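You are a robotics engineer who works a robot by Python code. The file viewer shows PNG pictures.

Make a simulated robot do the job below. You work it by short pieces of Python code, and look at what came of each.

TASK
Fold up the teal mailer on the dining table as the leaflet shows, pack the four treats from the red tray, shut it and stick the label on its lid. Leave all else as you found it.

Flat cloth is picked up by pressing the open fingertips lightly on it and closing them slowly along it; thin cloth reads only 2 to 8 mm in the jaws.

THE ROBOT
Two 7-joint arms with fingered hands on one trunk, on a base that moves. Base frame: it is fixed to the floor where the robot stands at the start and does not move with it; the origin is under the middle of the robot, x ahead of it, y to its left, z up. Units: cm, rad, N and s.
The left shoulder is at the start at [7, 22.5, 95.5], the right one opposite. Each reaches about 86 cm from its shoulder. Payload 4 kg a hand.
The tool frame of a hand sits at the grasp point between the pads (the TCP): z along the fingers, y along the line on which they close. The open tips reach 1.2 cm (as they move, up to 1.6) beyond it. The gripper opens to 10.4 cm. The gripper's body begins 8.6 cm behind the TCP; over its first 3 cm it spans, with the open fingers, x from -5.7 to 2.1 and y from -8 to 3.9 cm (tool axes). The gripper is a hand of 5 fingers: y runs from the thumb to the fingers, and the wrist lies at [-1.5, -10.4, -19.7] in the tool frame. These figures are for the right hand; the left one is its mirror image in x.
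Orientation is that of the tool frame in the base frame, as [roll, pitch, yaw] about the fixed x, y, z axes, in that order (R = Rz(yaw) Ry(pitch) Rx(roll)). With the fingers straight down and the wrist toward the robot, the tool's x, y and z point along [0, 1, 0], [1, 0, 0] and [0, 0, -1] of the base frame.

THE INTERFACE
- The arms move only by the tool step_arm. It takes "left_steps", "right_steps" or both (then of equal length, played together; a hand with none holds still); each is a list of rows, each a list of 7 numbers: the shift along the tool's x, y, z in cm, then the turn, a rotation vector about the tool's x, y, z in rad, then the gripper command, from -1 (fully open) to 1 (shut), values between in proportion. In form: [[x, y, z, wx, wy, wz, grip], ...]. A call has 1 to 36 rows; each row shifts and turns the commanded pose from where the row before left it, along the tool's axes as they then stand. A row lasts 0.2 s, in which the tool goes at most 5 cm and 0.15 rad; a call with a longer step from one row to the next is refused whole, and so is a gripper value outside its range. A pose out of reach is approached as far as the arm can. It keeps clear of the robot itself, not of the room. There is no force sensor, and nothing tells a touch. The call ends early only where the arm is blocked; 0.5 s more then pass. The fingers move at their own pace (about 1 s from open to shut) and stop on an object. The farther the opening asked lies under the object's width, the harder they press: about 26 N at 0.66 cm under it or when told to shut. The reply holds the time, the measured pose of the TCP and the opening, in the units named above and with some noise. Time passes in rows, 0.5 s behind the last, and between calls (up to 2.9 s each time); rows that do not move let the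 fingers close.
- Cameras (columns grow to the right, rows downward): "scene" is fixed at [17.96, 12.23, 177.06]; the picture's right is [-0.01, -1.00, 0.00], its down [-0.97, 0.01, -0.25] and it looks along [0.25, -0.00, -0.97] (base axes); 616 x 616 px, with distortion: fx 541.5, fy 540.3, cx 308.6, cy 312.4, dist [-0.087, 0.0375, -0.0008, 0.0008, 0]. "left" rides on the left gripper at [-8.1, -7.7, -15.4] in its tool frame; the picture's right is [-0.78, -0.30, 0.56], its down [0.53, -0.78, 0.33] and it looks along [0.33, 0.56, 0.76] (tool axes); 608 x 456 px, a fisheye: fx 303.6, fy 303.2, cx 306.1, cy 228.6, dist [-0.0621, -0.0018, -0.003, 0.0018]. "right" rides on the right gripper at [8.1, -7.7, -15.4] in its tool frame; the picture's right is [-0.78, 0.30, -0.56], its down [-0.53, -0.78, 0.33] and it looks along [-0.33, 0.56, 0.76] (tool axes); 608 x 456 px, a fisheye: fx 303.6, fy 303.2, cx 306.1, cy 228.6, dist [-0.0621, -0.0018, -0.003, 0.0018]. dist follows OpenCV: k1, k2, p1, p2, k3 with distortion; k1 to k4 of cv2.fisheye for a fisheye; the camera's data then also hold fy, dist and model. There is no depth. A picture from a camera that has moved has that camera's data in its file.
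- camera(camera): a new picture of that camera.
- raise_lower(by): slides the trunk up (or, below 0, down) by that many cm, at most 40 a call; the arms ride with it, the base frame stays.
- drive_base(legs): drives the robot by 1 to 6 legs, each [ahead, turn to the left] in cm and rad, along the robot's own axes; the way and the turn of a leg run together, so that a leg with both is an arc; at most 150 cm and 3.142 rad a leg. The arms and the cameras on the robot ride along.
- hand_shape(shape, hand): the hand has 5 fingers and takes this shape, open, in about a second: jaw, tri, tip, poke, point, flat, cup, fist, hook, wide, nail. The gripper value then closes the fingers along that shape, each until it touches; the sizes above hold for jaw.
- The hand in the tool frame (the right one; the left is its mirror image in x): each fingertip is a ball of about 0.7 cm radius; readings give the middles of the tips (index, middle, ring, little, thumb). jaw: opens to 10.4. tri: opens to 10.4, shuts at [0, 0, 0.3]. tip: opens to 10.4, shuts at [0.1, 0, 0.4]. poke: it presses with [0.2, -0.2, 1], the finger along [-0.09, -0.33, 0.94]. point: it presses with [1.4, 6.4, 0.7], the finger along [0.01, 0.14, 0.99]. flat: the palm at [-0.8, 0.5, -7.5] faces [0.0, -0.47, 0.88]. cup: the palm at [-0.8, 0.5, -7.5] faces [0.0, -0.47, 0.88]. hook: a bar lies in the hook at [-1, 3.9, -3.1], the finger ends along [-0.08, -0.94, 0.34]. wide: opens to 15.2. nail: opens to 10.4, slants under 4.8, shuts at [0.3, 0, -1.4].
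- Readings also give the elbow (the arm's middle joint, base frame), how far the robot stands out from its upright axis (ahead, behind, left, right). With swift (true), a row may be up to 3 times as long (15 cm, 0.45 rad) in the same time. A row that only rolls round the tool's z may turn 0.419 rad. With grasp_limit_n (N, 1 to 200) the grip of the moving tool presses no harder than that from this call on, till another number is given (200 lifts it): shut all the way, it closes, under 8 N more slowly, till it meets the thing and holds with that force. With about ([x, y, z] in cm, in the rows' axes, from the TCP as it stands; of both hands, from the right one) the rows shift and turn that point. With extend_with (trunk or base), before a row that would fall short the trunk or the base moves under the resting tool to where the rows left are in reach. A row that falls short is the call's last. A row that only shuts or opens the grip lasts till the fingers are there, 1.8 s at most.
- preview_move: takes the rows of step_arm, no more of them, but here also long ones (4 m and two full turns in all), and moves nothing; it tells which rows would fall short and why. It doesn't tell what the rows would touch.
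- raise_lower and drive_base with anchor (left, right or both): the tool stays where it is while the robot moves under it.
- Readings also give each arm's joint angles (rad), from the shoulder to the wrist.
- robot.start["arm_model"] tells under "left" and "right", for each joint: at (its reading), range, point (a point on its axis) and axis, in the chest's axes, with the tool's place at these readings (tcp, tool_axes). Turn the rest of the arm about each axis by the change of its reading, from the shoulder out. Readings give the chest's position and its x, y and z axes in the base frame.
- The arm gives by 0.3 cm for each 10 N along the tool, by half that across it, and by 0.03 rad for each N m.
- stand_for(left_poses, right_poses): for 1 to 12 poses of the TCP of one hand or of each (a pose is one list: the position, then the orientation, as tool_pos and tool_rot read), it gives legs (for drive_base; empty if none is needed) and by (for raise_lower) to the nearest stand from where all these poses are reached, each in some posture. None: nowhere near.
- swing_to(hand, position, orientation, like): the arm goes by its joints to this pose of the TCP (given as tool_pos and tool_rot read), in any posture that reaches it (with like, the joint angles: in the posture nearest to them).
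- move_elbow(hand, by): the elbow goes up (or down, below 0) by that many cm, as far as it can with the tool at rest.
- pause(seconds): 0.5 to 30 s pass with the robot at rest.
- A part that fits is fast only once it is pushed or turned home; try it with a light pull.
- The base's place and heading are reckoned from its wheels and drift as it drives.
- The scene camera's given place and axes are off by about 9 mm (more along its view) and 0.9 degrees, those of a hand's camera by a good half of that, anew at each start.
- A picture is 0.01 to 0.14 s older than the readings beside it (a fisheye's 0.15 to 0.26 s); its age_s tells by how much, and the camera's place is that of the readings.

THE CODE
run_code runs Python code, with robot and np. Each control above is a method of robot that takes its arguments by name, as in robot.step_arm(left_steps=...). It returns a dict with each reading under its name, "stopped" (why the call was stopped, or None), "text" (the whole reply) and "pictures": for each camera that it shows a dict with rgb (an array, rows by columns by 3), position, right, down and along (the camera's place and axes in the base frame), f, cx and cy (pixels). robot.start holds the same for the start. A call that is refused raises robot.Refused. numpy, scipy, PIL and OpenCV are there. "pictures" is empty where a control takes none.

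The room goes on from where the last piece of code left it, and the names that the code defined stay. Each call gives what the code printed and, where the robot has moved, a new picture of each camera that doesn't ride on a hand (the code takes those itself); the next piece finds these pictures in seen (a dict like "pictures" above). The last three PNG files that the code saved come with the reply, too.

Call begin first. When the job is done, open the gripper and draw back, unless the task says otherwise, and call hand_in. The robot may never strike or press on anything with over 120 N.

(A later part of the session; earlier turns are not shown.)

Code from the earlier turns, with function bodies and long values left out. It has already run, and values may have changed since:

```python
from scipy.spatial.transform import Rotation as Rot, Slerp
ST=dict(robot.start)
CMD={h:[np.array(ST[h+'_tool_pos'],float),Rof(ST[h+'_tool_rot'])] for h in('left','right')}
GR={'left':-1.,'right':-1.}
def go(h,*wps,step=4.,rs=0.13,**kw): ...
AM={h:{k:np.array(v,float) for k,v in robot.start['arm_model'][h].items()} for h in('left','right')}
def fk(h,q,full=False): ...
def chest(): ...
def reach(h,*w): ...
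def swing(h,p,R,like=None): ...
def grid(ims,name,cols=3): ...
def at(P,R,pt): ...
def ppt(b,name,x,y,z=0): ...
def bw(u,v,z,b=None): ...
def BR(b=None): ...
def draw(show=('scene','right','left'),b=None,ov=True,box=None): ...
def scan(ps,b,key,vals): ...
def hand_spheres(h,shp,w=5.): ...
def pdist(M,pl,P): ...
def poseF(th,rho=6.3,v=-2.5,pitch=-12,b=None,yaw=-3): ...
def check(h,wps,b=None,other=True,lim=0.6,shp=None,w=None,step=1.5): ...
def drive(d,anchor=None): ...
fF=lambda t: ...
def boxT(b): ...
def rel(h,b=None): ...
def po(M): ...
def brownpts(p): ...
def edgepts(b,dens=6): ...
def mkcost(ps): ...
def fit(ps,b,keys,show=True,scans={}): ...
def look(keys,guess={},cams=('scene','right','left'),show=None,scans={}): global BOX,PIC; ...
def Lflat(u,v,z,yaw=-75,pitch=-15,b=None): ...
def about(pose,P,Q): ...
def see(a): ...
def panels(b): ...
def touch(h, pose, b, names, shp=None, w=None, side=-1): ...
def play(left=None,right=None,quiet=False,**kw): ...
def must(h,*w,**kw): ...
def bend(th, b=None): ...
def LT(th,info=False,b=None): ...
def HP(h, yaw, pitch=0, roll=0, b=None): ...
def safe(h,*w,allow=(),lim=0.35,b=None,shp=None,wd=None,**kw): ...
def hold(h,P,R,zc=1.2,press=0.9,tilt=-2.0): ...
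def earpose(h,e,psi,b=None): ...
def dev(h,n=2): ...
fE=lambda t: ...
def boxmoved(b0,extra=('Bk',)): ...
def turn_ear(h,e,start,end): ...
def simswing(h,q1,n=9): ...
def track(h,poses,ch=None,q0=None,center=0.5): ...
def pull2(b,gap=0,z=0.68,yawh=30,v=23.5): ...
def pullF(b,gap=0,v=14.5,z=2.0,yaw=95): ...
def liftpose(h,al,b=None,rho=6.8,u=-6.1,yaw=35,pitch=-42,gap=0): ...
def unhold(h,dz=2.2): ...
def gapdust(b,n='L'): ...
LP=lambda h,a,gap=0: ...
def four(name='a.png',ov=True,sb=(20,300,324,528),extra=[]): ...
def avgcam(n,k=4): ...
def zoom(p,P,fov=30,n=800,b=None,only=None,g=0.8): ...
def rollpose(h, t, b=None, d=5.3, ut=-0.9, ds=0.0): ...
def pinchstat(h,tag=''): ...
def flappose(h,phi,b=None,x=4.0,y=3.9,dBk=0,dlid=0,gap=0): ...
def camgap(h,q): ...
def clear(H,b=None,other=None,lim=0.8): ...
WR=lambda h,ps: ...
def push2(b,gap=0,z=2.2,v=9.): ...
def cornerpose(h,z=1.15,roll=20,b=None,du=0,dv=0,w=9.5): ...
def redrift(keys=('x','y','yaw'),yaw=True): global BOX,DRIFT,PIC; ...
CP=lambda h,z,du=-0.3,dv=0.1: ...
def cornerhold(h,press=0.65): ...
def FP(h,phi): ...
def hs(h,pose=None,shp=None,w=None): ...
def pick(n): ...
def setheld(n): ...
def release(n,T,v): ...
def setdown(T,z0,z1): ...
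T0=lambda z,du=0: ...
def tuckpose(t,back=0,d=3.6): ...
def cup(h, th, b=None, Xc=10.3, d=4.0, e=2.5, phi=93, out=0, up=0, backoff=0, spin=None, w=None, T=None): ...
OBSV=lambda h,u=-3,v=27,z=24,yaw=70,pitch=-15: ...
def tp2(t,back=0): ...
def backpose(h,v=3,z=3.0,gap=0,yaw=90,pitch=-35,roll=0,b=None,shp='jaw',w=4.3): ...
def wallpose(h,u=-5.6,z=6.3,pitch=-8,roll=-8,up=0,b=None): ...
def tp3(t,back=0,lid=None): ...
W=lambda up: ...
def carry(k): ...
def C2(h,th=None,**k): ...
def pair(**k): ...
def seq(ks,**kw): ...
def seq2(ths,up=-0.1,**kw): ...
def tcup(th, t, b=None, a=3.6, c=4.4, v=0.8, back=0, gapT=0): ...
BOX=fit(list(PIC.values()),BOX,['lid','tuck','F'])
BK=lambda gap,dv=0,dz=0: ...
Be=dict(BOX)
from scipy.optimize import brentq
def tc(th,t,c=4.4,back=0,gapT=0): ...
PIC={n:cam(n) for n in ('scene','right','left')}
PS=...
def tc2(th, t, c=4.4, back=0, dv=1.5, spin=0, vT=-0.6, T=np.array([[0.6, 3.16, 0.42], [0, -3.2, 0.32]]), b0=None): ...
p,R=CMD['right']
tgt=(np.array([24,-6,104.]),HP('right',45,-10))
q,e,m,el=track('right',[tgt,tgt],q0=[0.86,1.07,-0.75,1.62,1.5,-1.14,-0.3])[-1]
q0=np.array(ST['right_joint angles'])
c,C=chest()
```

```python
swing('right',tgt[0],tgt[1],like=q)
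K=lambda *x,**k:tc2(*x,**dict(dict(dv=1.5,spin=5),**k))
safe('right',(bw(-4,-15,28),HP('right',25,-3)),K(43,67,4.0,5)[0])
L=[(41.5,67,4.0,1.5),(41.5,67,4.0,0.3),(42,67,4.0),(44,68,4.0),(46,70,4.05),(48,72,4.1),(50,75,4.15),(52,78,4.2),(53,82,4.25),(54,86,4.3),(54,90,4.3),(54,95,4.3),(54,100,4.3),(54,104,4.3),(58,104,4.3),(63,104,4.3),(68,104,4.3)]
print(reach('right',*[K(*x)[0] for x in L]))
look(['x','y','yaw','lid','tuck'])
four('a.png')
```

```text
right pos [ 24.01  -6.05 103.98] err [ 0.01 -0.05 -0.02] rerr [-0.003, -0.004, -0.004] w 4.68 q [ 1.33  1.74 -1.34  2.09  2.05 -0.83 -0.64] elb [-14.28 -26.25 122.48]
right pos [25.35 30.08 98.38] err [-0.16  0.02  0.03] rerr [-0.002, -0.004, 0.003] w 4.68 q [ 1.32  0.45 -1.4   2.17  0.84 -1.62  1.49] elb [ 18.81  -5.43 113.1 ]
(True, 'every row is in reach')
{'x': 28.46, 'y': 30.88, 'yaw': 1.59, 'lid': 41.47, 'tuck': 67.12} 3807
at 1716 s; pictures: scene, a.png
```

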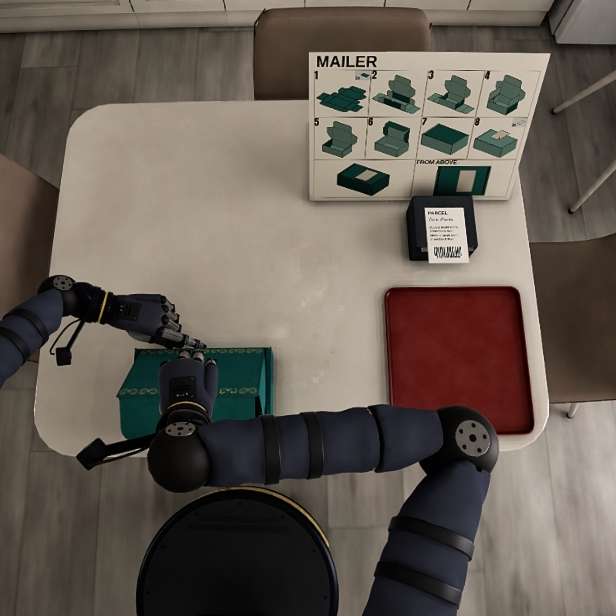

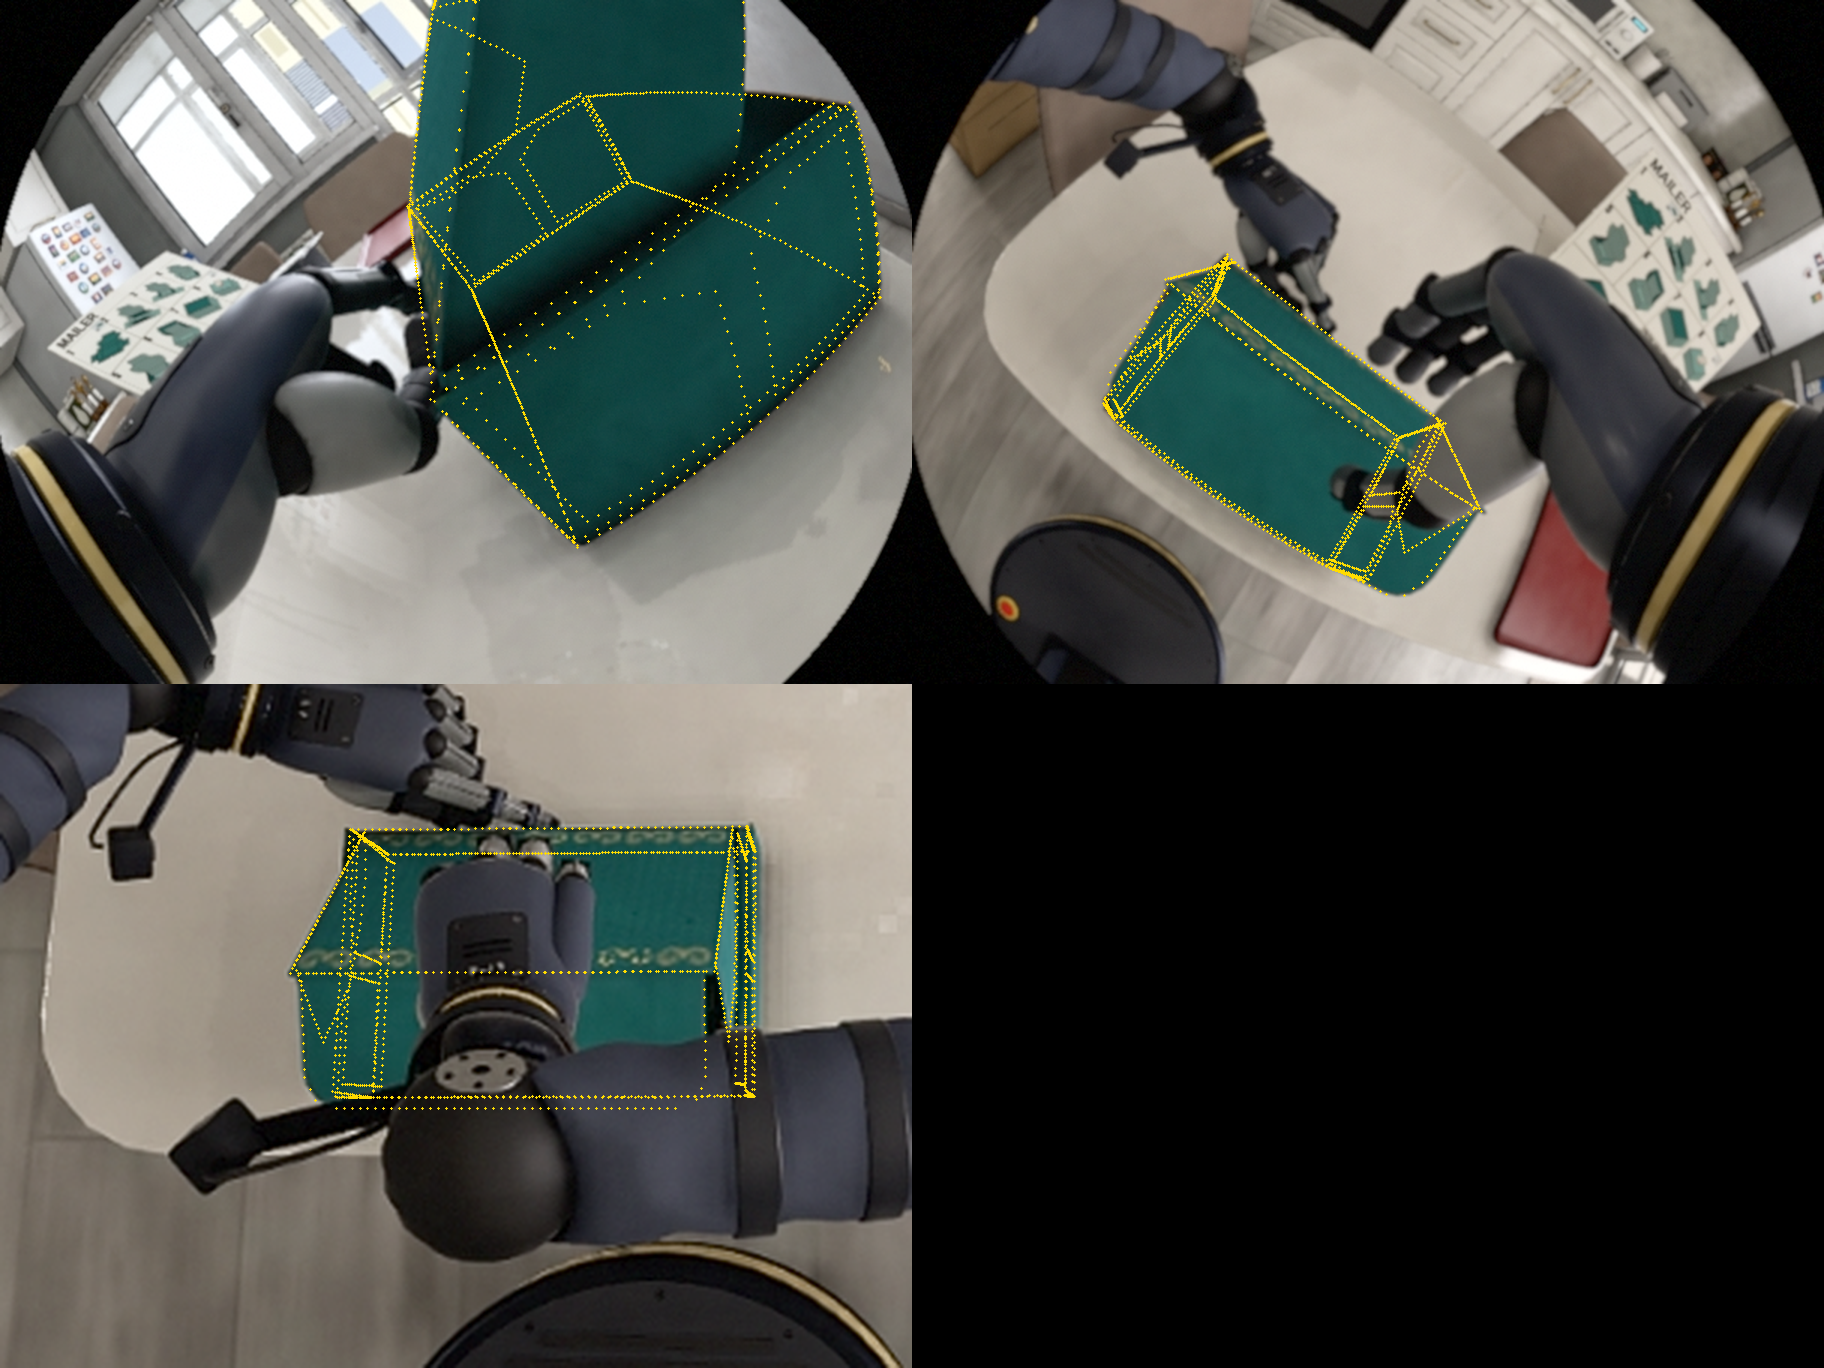

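```python
def kseq(L,**kw): return play(right=[(*K(*x)[0],GR['right']) for x in L],**kw)
go('right',K(42,67,4.0,2.5)[0],step=1.3,quiet=True)
kseq(L[:11])
look(['x','y','yaw','lid','tuck'],{'lid':54,'tuck':88},scans={'lid':range(46,62,2),'tuck':range(72,100,3)})
four('a.png')
```

```text
right pos [23.63 30.43 90.33] err [-0.08 -0.01  0.17] rerr [-0.002, 0.001, 0.002] w 4.89 q [ 1.13  0.41 -1.79  2.28  0.01 -1.67  1.7 ] elb [ 17.01  -4.21 106.86]
{'x': 28.44, 'y': 30.89, 'yaw': 1.4, 'lid': 54.67, 'tuck': 85.51} 3946
at 1720 s; pictures: scene, a.png
```

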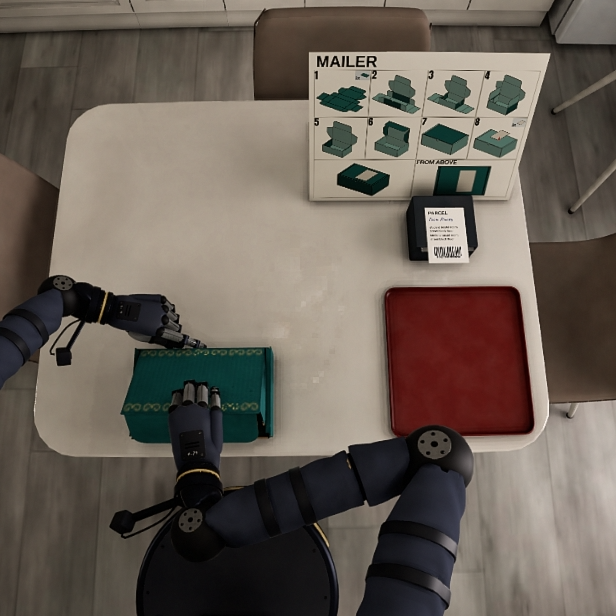

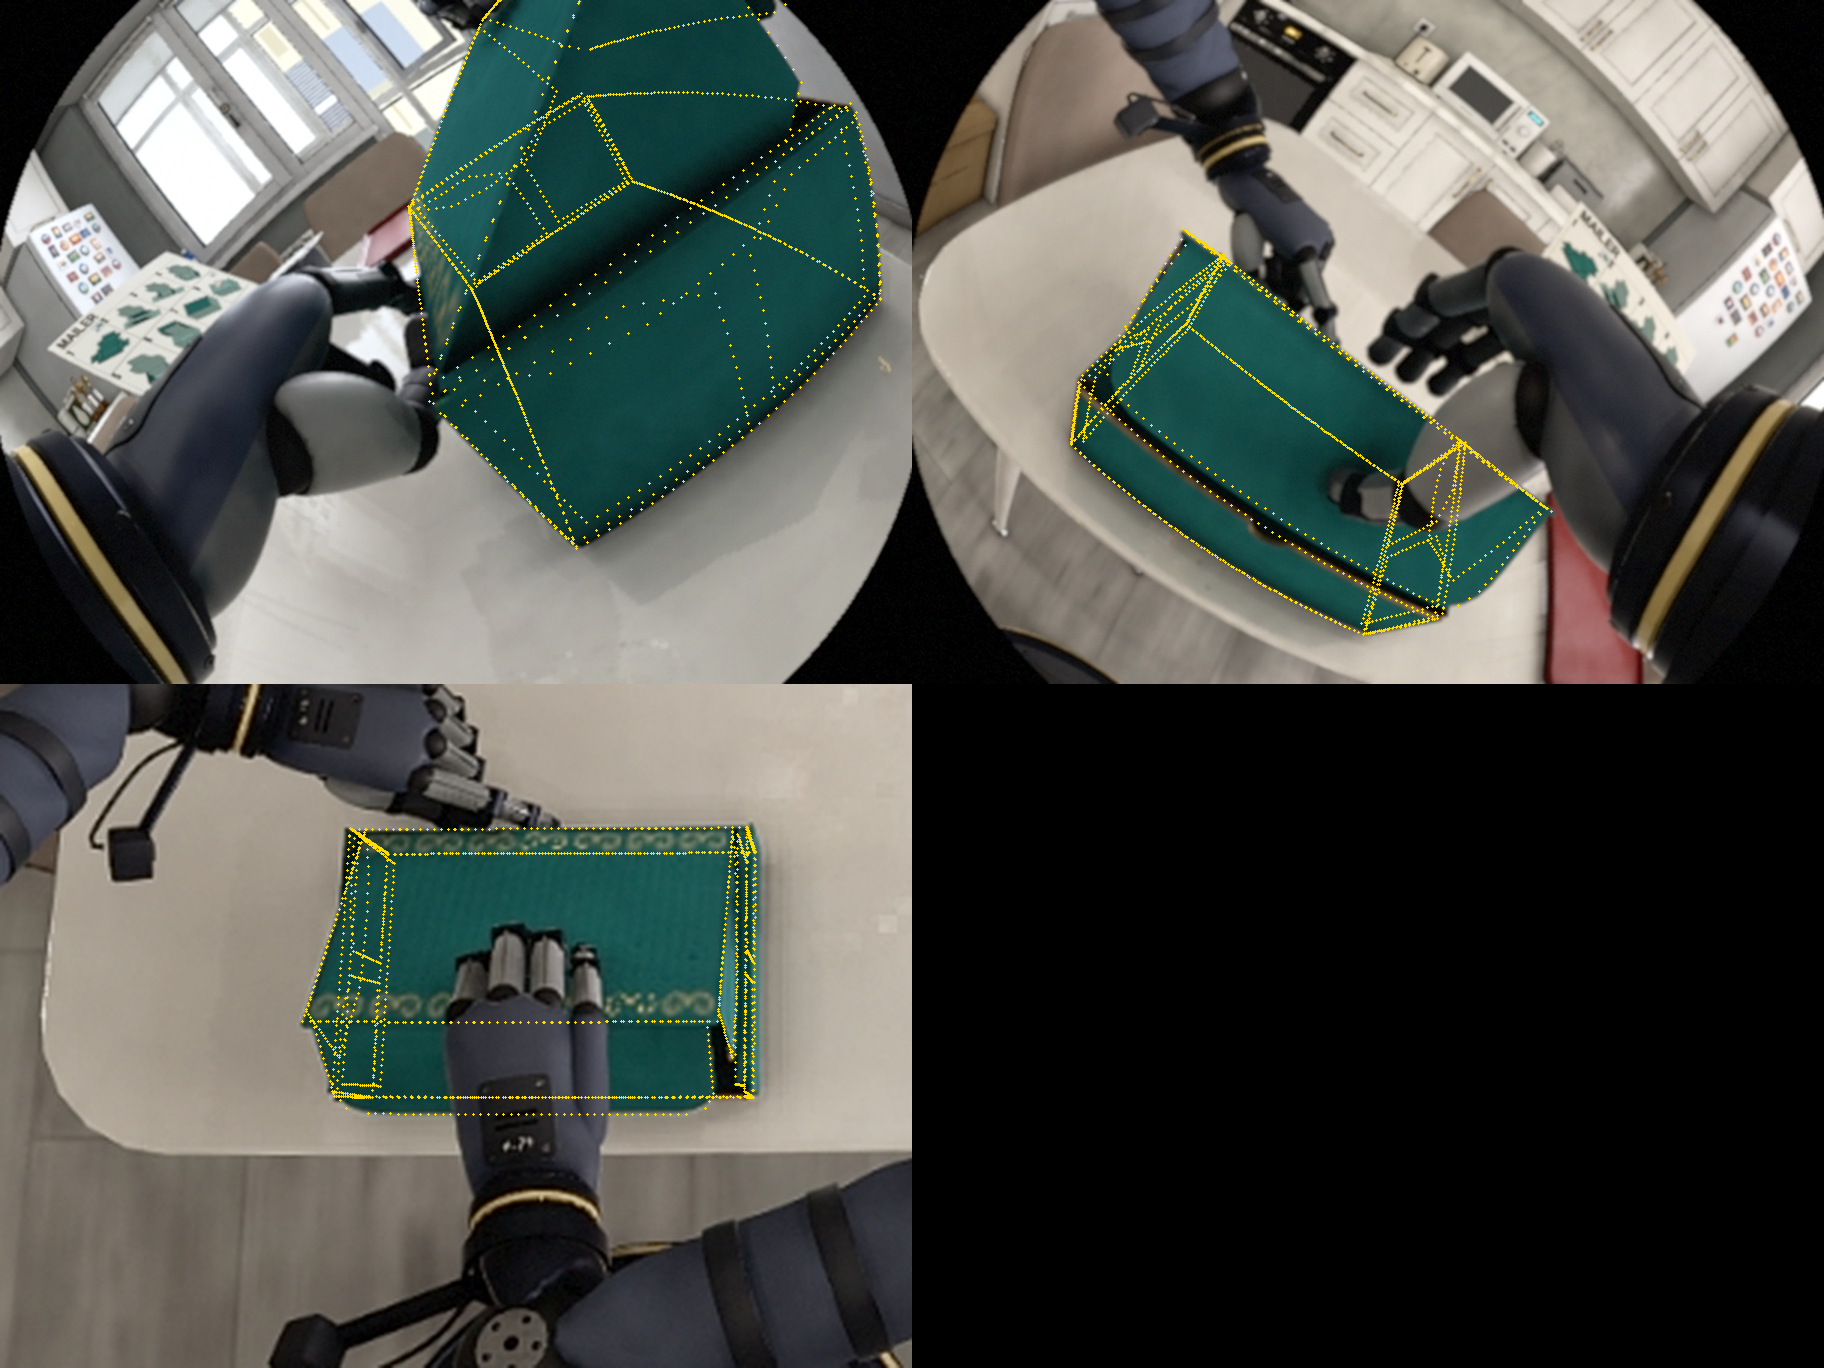

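```python
kseq([(54,94,4.3),(54.5,98,4.3),(55,101,4.3),(55.5,104,4.3),(56,107,4.3),(58,107.5,4.3)])
look(['x','y','yaw','lid','tuck','F'],{'lid':58,'tuck':102},scans={'tuck':range(92,112,2),'lid':range(52,64,1)})
print('tip',np.round((ppt(BOX,'tuck',7.15,0,-0.15)-bw(0,0,0))@BR(),2),'front',np.round((ppt(BOX,'F',7.62,0,0.15)-bw(0,0,0))@BR(),2))
four('a.png')
grid([zoom(PIC['left'],bw(-7.5,10.5,8.5),40,800),zoom(PIC['right'],bw(-7.5,3,8),70,800),zoom(PIC['scene'],bw(-7.5,-9,8),6,800),zoom(PIC['scene'],bw(-7.5,9,8),6,800)],'b.png',2)
```

```text
right pos [24.11 30.54 88.73] err [-0.2   0.07  0.16] rerr [0.003, 0.004, 0.005] w 4.89 q [ 1.11  0.4  -1.87  2.24 -0.13 -1.67  1.74] elb [ 16.85  -4.17 105.94]
{'x': 28.62, 'y': 30.88, 'yaw': 1.43, 'lid': 58.9, 'tuck': 102.18, 'F': 86.36} 3977
tip [-7.5   0.    8.91] front [-8.01  0.    7.71]
at 1721 s; pictures: scene, a.png, b.png
```

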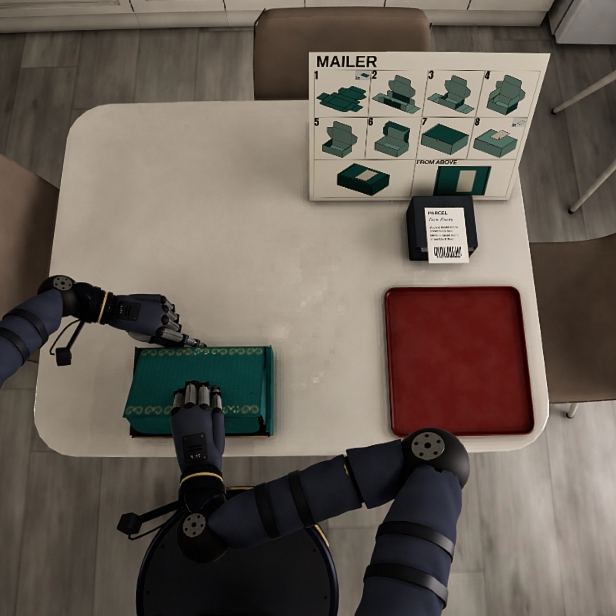

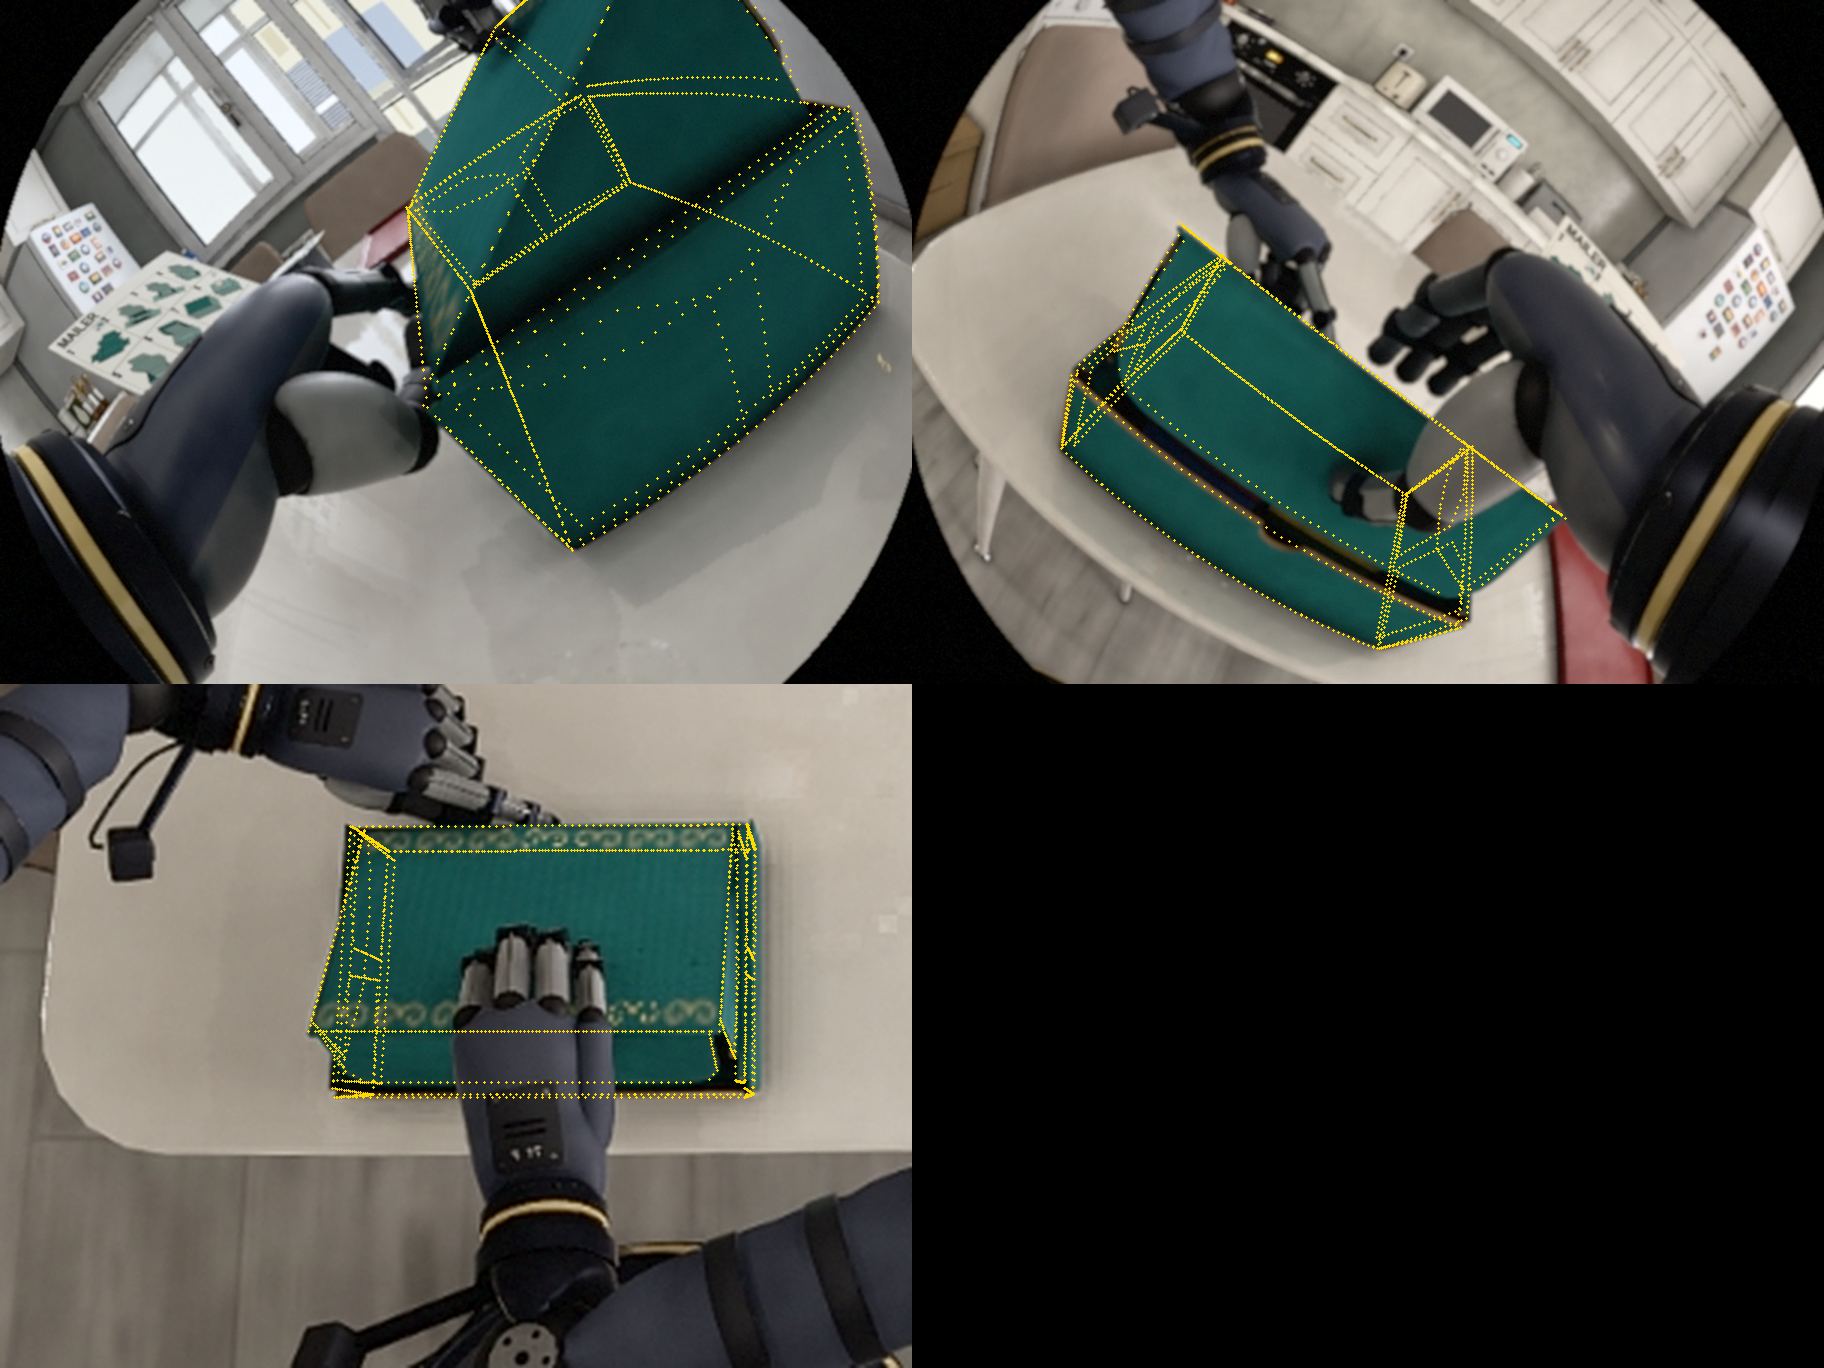

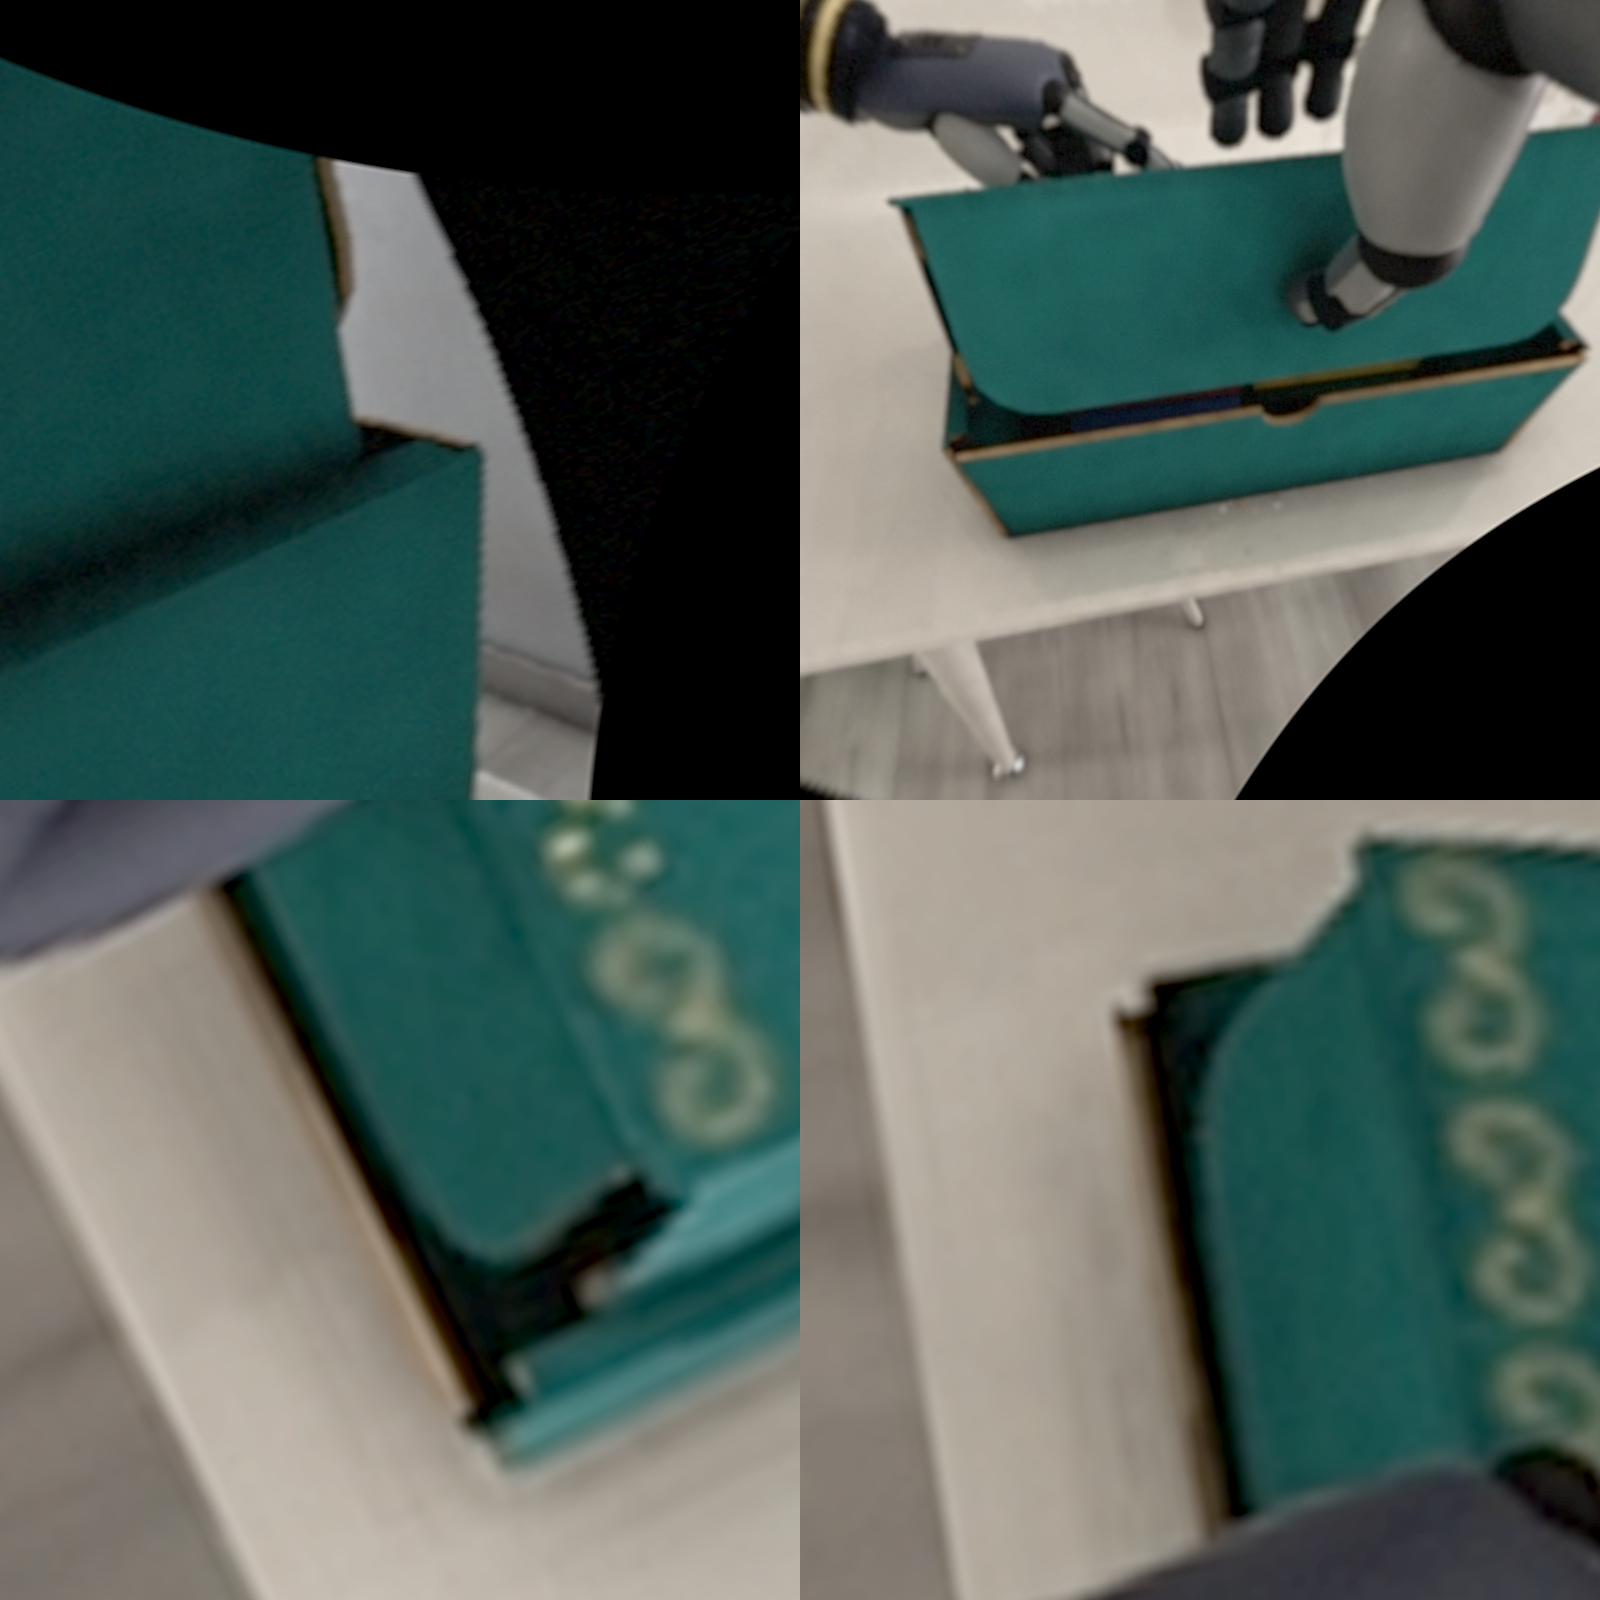

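```python
print(clear(hs('right',K(68,107.5,4.3)[0]),dict(BOX,lid=69,tuck=102),hs('left'),1.2))
kseq([(60,107.5,4.3),(62,107.5,4.3),(64,107.5,4.3),(66,107.5,4.3),(68,107.5,4.3)])
look(['x','y','yaw','lid','tuck'],{'lid':68,'tuck':102},scans={'lid':range(60,74,1)})
four('a.png')
grid([zoom(PIC['left'],bw(-5,10.5,8.5),50,800),zoom(PIC['right'],bw(-7.5,3,8),70,800)],'b.png',2)
```

```text
{'F:thumb': 1.0, 'lid:mid': 0.3, 'lid:index': 0.2, 'lid:ring': 0.7, 'tuck:thumb': -0.1}
right pos [23.45 30.5  86.62] err [-0.08  0.06  0.18] rerr [0.003, 0.002, -0.0] w 4.8 q [ 1.03  0.36 -2.02  2.17 -0.44 -1.74  1.8 ] elb [ 15.7   -3.15 103.34]
{'x': 28.69, 'y': 30.86, 'yaw': 1.53, 'lid': 67.93, 'tuck': 103.7} 3975
at 1723 s; pictures: scene, a.png, b.png
```

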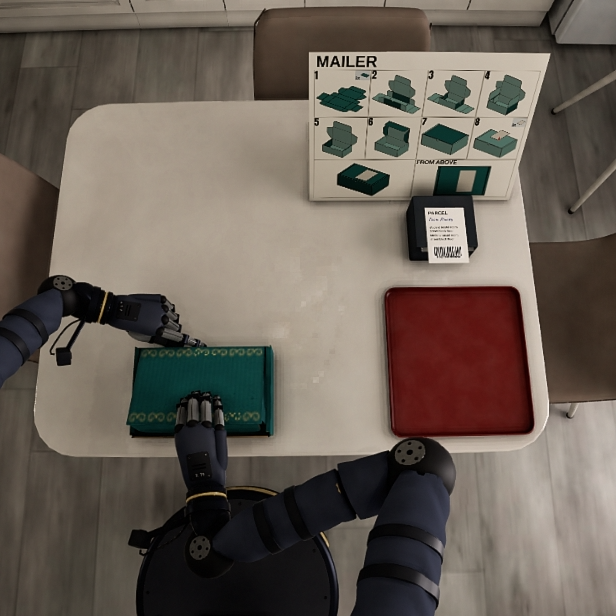

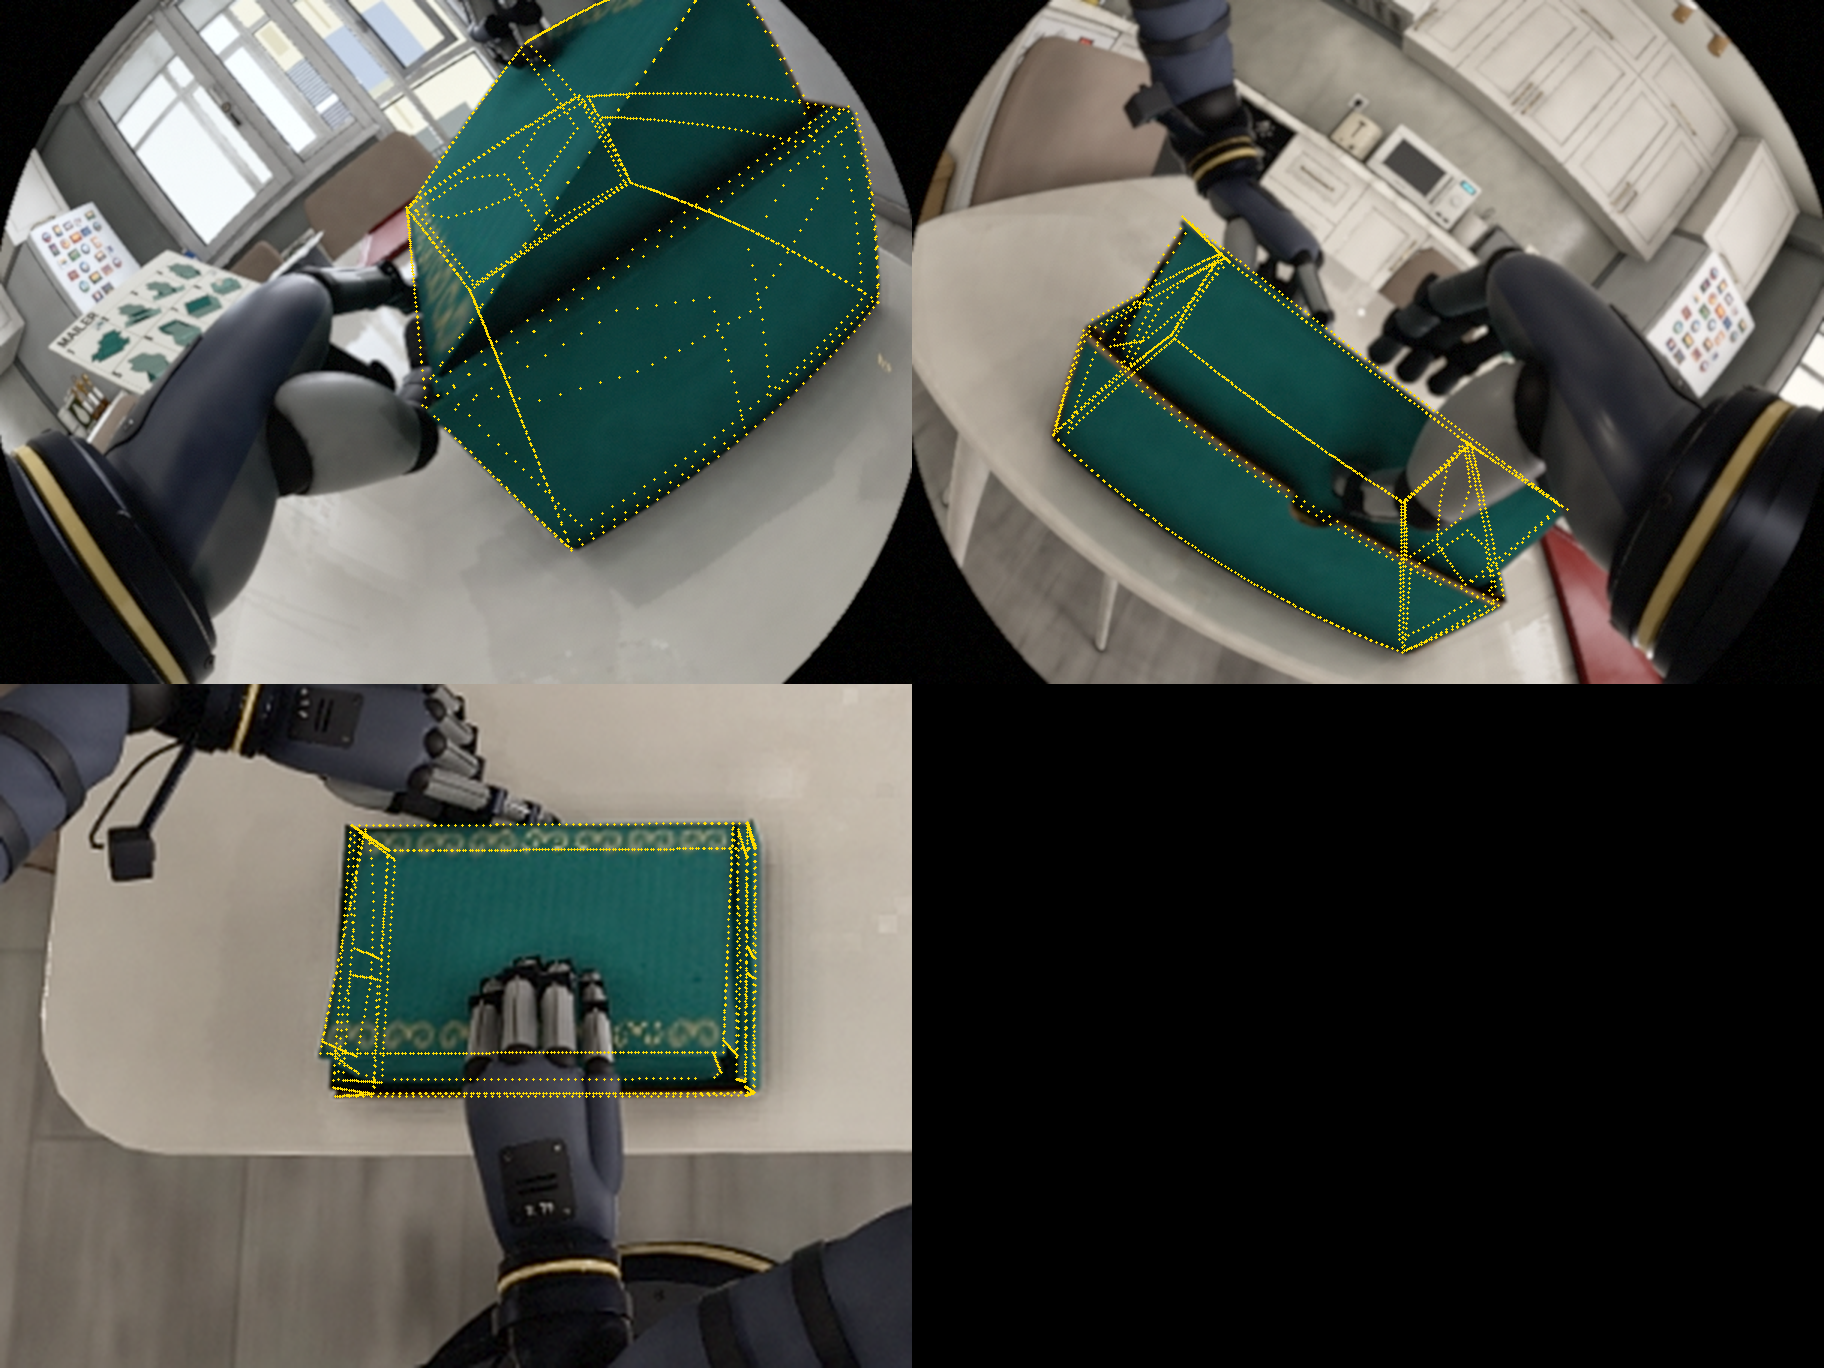

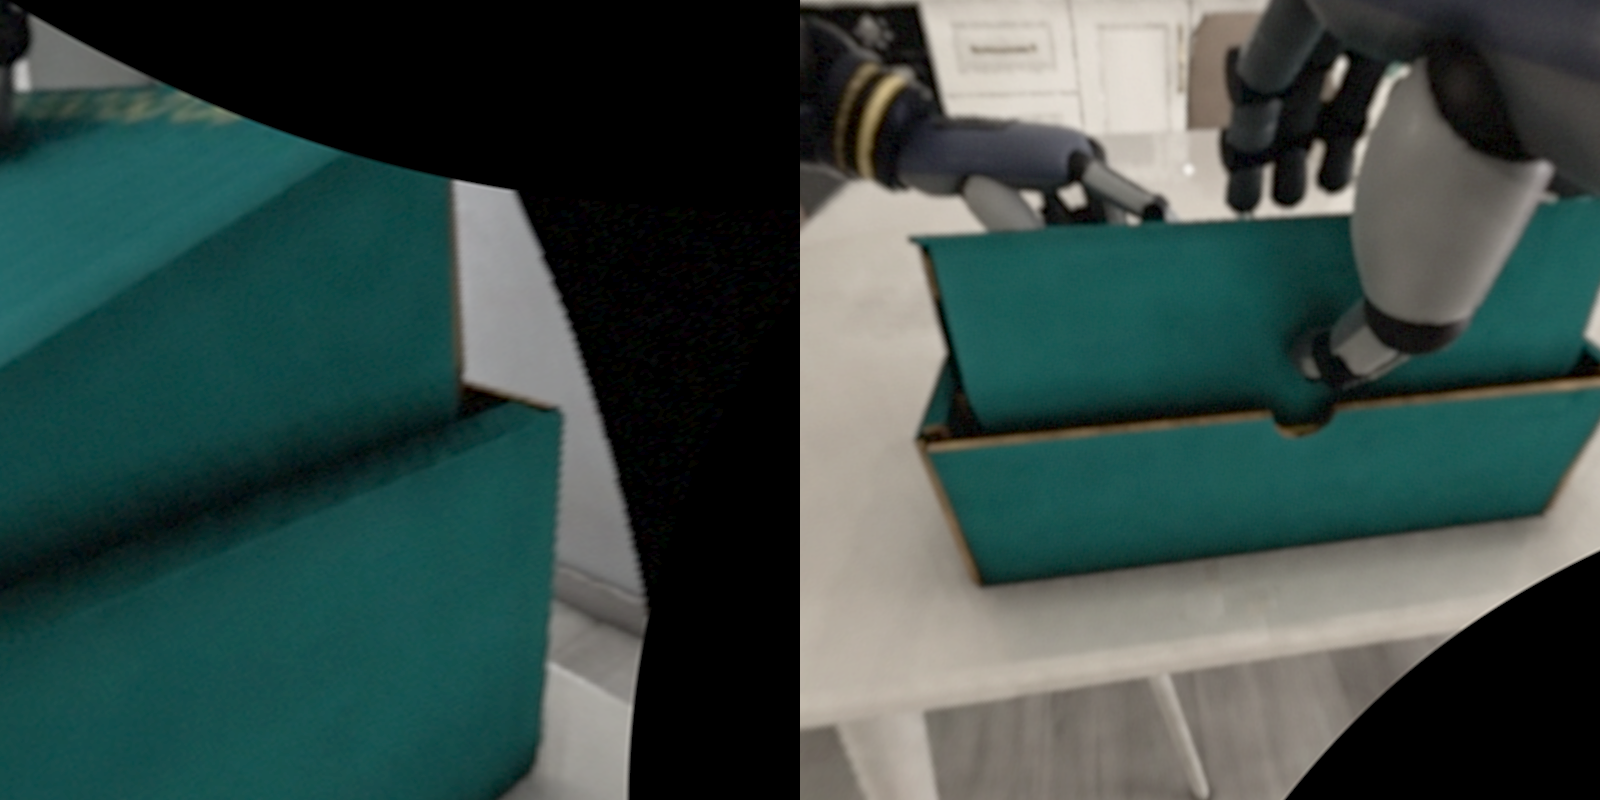

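```python
Be=dict(BOX); p,R0=CMD['right']; TI=np.array([0.6,3.16,0.42]); M=panels(Be)['lid'][0]; qi=M[:3,:3].T@(p+R0@TI-M[:3,3]); print(qi, 'pitch',np.degrees(np.arcsin(R0[2,1])))
def lp(th,dp,lift=0):
    b=dict(Be,lid=th,tuck=np.interp(th,[68,80,90],[99,93,88])); R=Rot.from_rotvec(BR(b)[:,1]*np.radians(dp)).as_matrix()@R0
    return (at(ppt(b,'lid',*qi)+[0,0,lift],R,TI),R),b
S=[(68,4),(68.5,8),(69,13),(70,18),(72,22),(75,24),(78,24),(81,24),(84,24),(87,24),(90,24),(92,24)]
for x in S[1::2]: print(x,clear(hs('right',lp(*x)[0]),lp(*x)[1],hs('left'),0.7))
print(reach('right',*[lp(*x)[0] for x in S]))
play(right=[(*lp(*x)[0],GR['right']) for x in S[:9]])
look(['x','y','yaw','lid'],{'lid':84,'tuck':91},scans={'lid':range(76,92,1)})
four('a.png',ov=False)
```

```text
[11.27  0.81 -0.72] pitch 34.98375374960409
(68.5, 8) {'lid:mid': 0.0, 'lid:index': -0.0, 'lid:ring': 0.4, 'tuck:thumb': 0.3}
(70, 18) {'lid:mid': -0.0, 'lid:index': -0.0, 'lid:ring': 0.3}
(75, 24) {'lid:mid': -0.1, 'lid:index': -0.0, 'lid:ring': 0.3}
(81, 24) {'lid:mid': -0.1, 'lid:index': -0.0, 'lid:ring': 0.2}
(87, 24) {'F:thumb': 0.7, 'lid:mid': -0.1, 'lid:index': -0.0, 'lid:ring': 0.2}
(92, 24) {'lid:mid': -0.1, 'lid:index': -0.0, 'lid:ring': 0.1}
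(True, 'every row is in reach')
right pos [22.5  30.45 84.81] err [0.3  0.05 0.16] rerr [0.004, -0.004, -0.002] w 4.84 q [ 1.07  0.42 -1.82  2.2   0.09 -1.56  1.74] elb [ 16.17  -4.66 105.33]
{'x': 28.59, 'y': 30.9, 'yaw': 2.14, 'lid': 83.58} 3880
at 1725 s; pictures: scene, a.png
```

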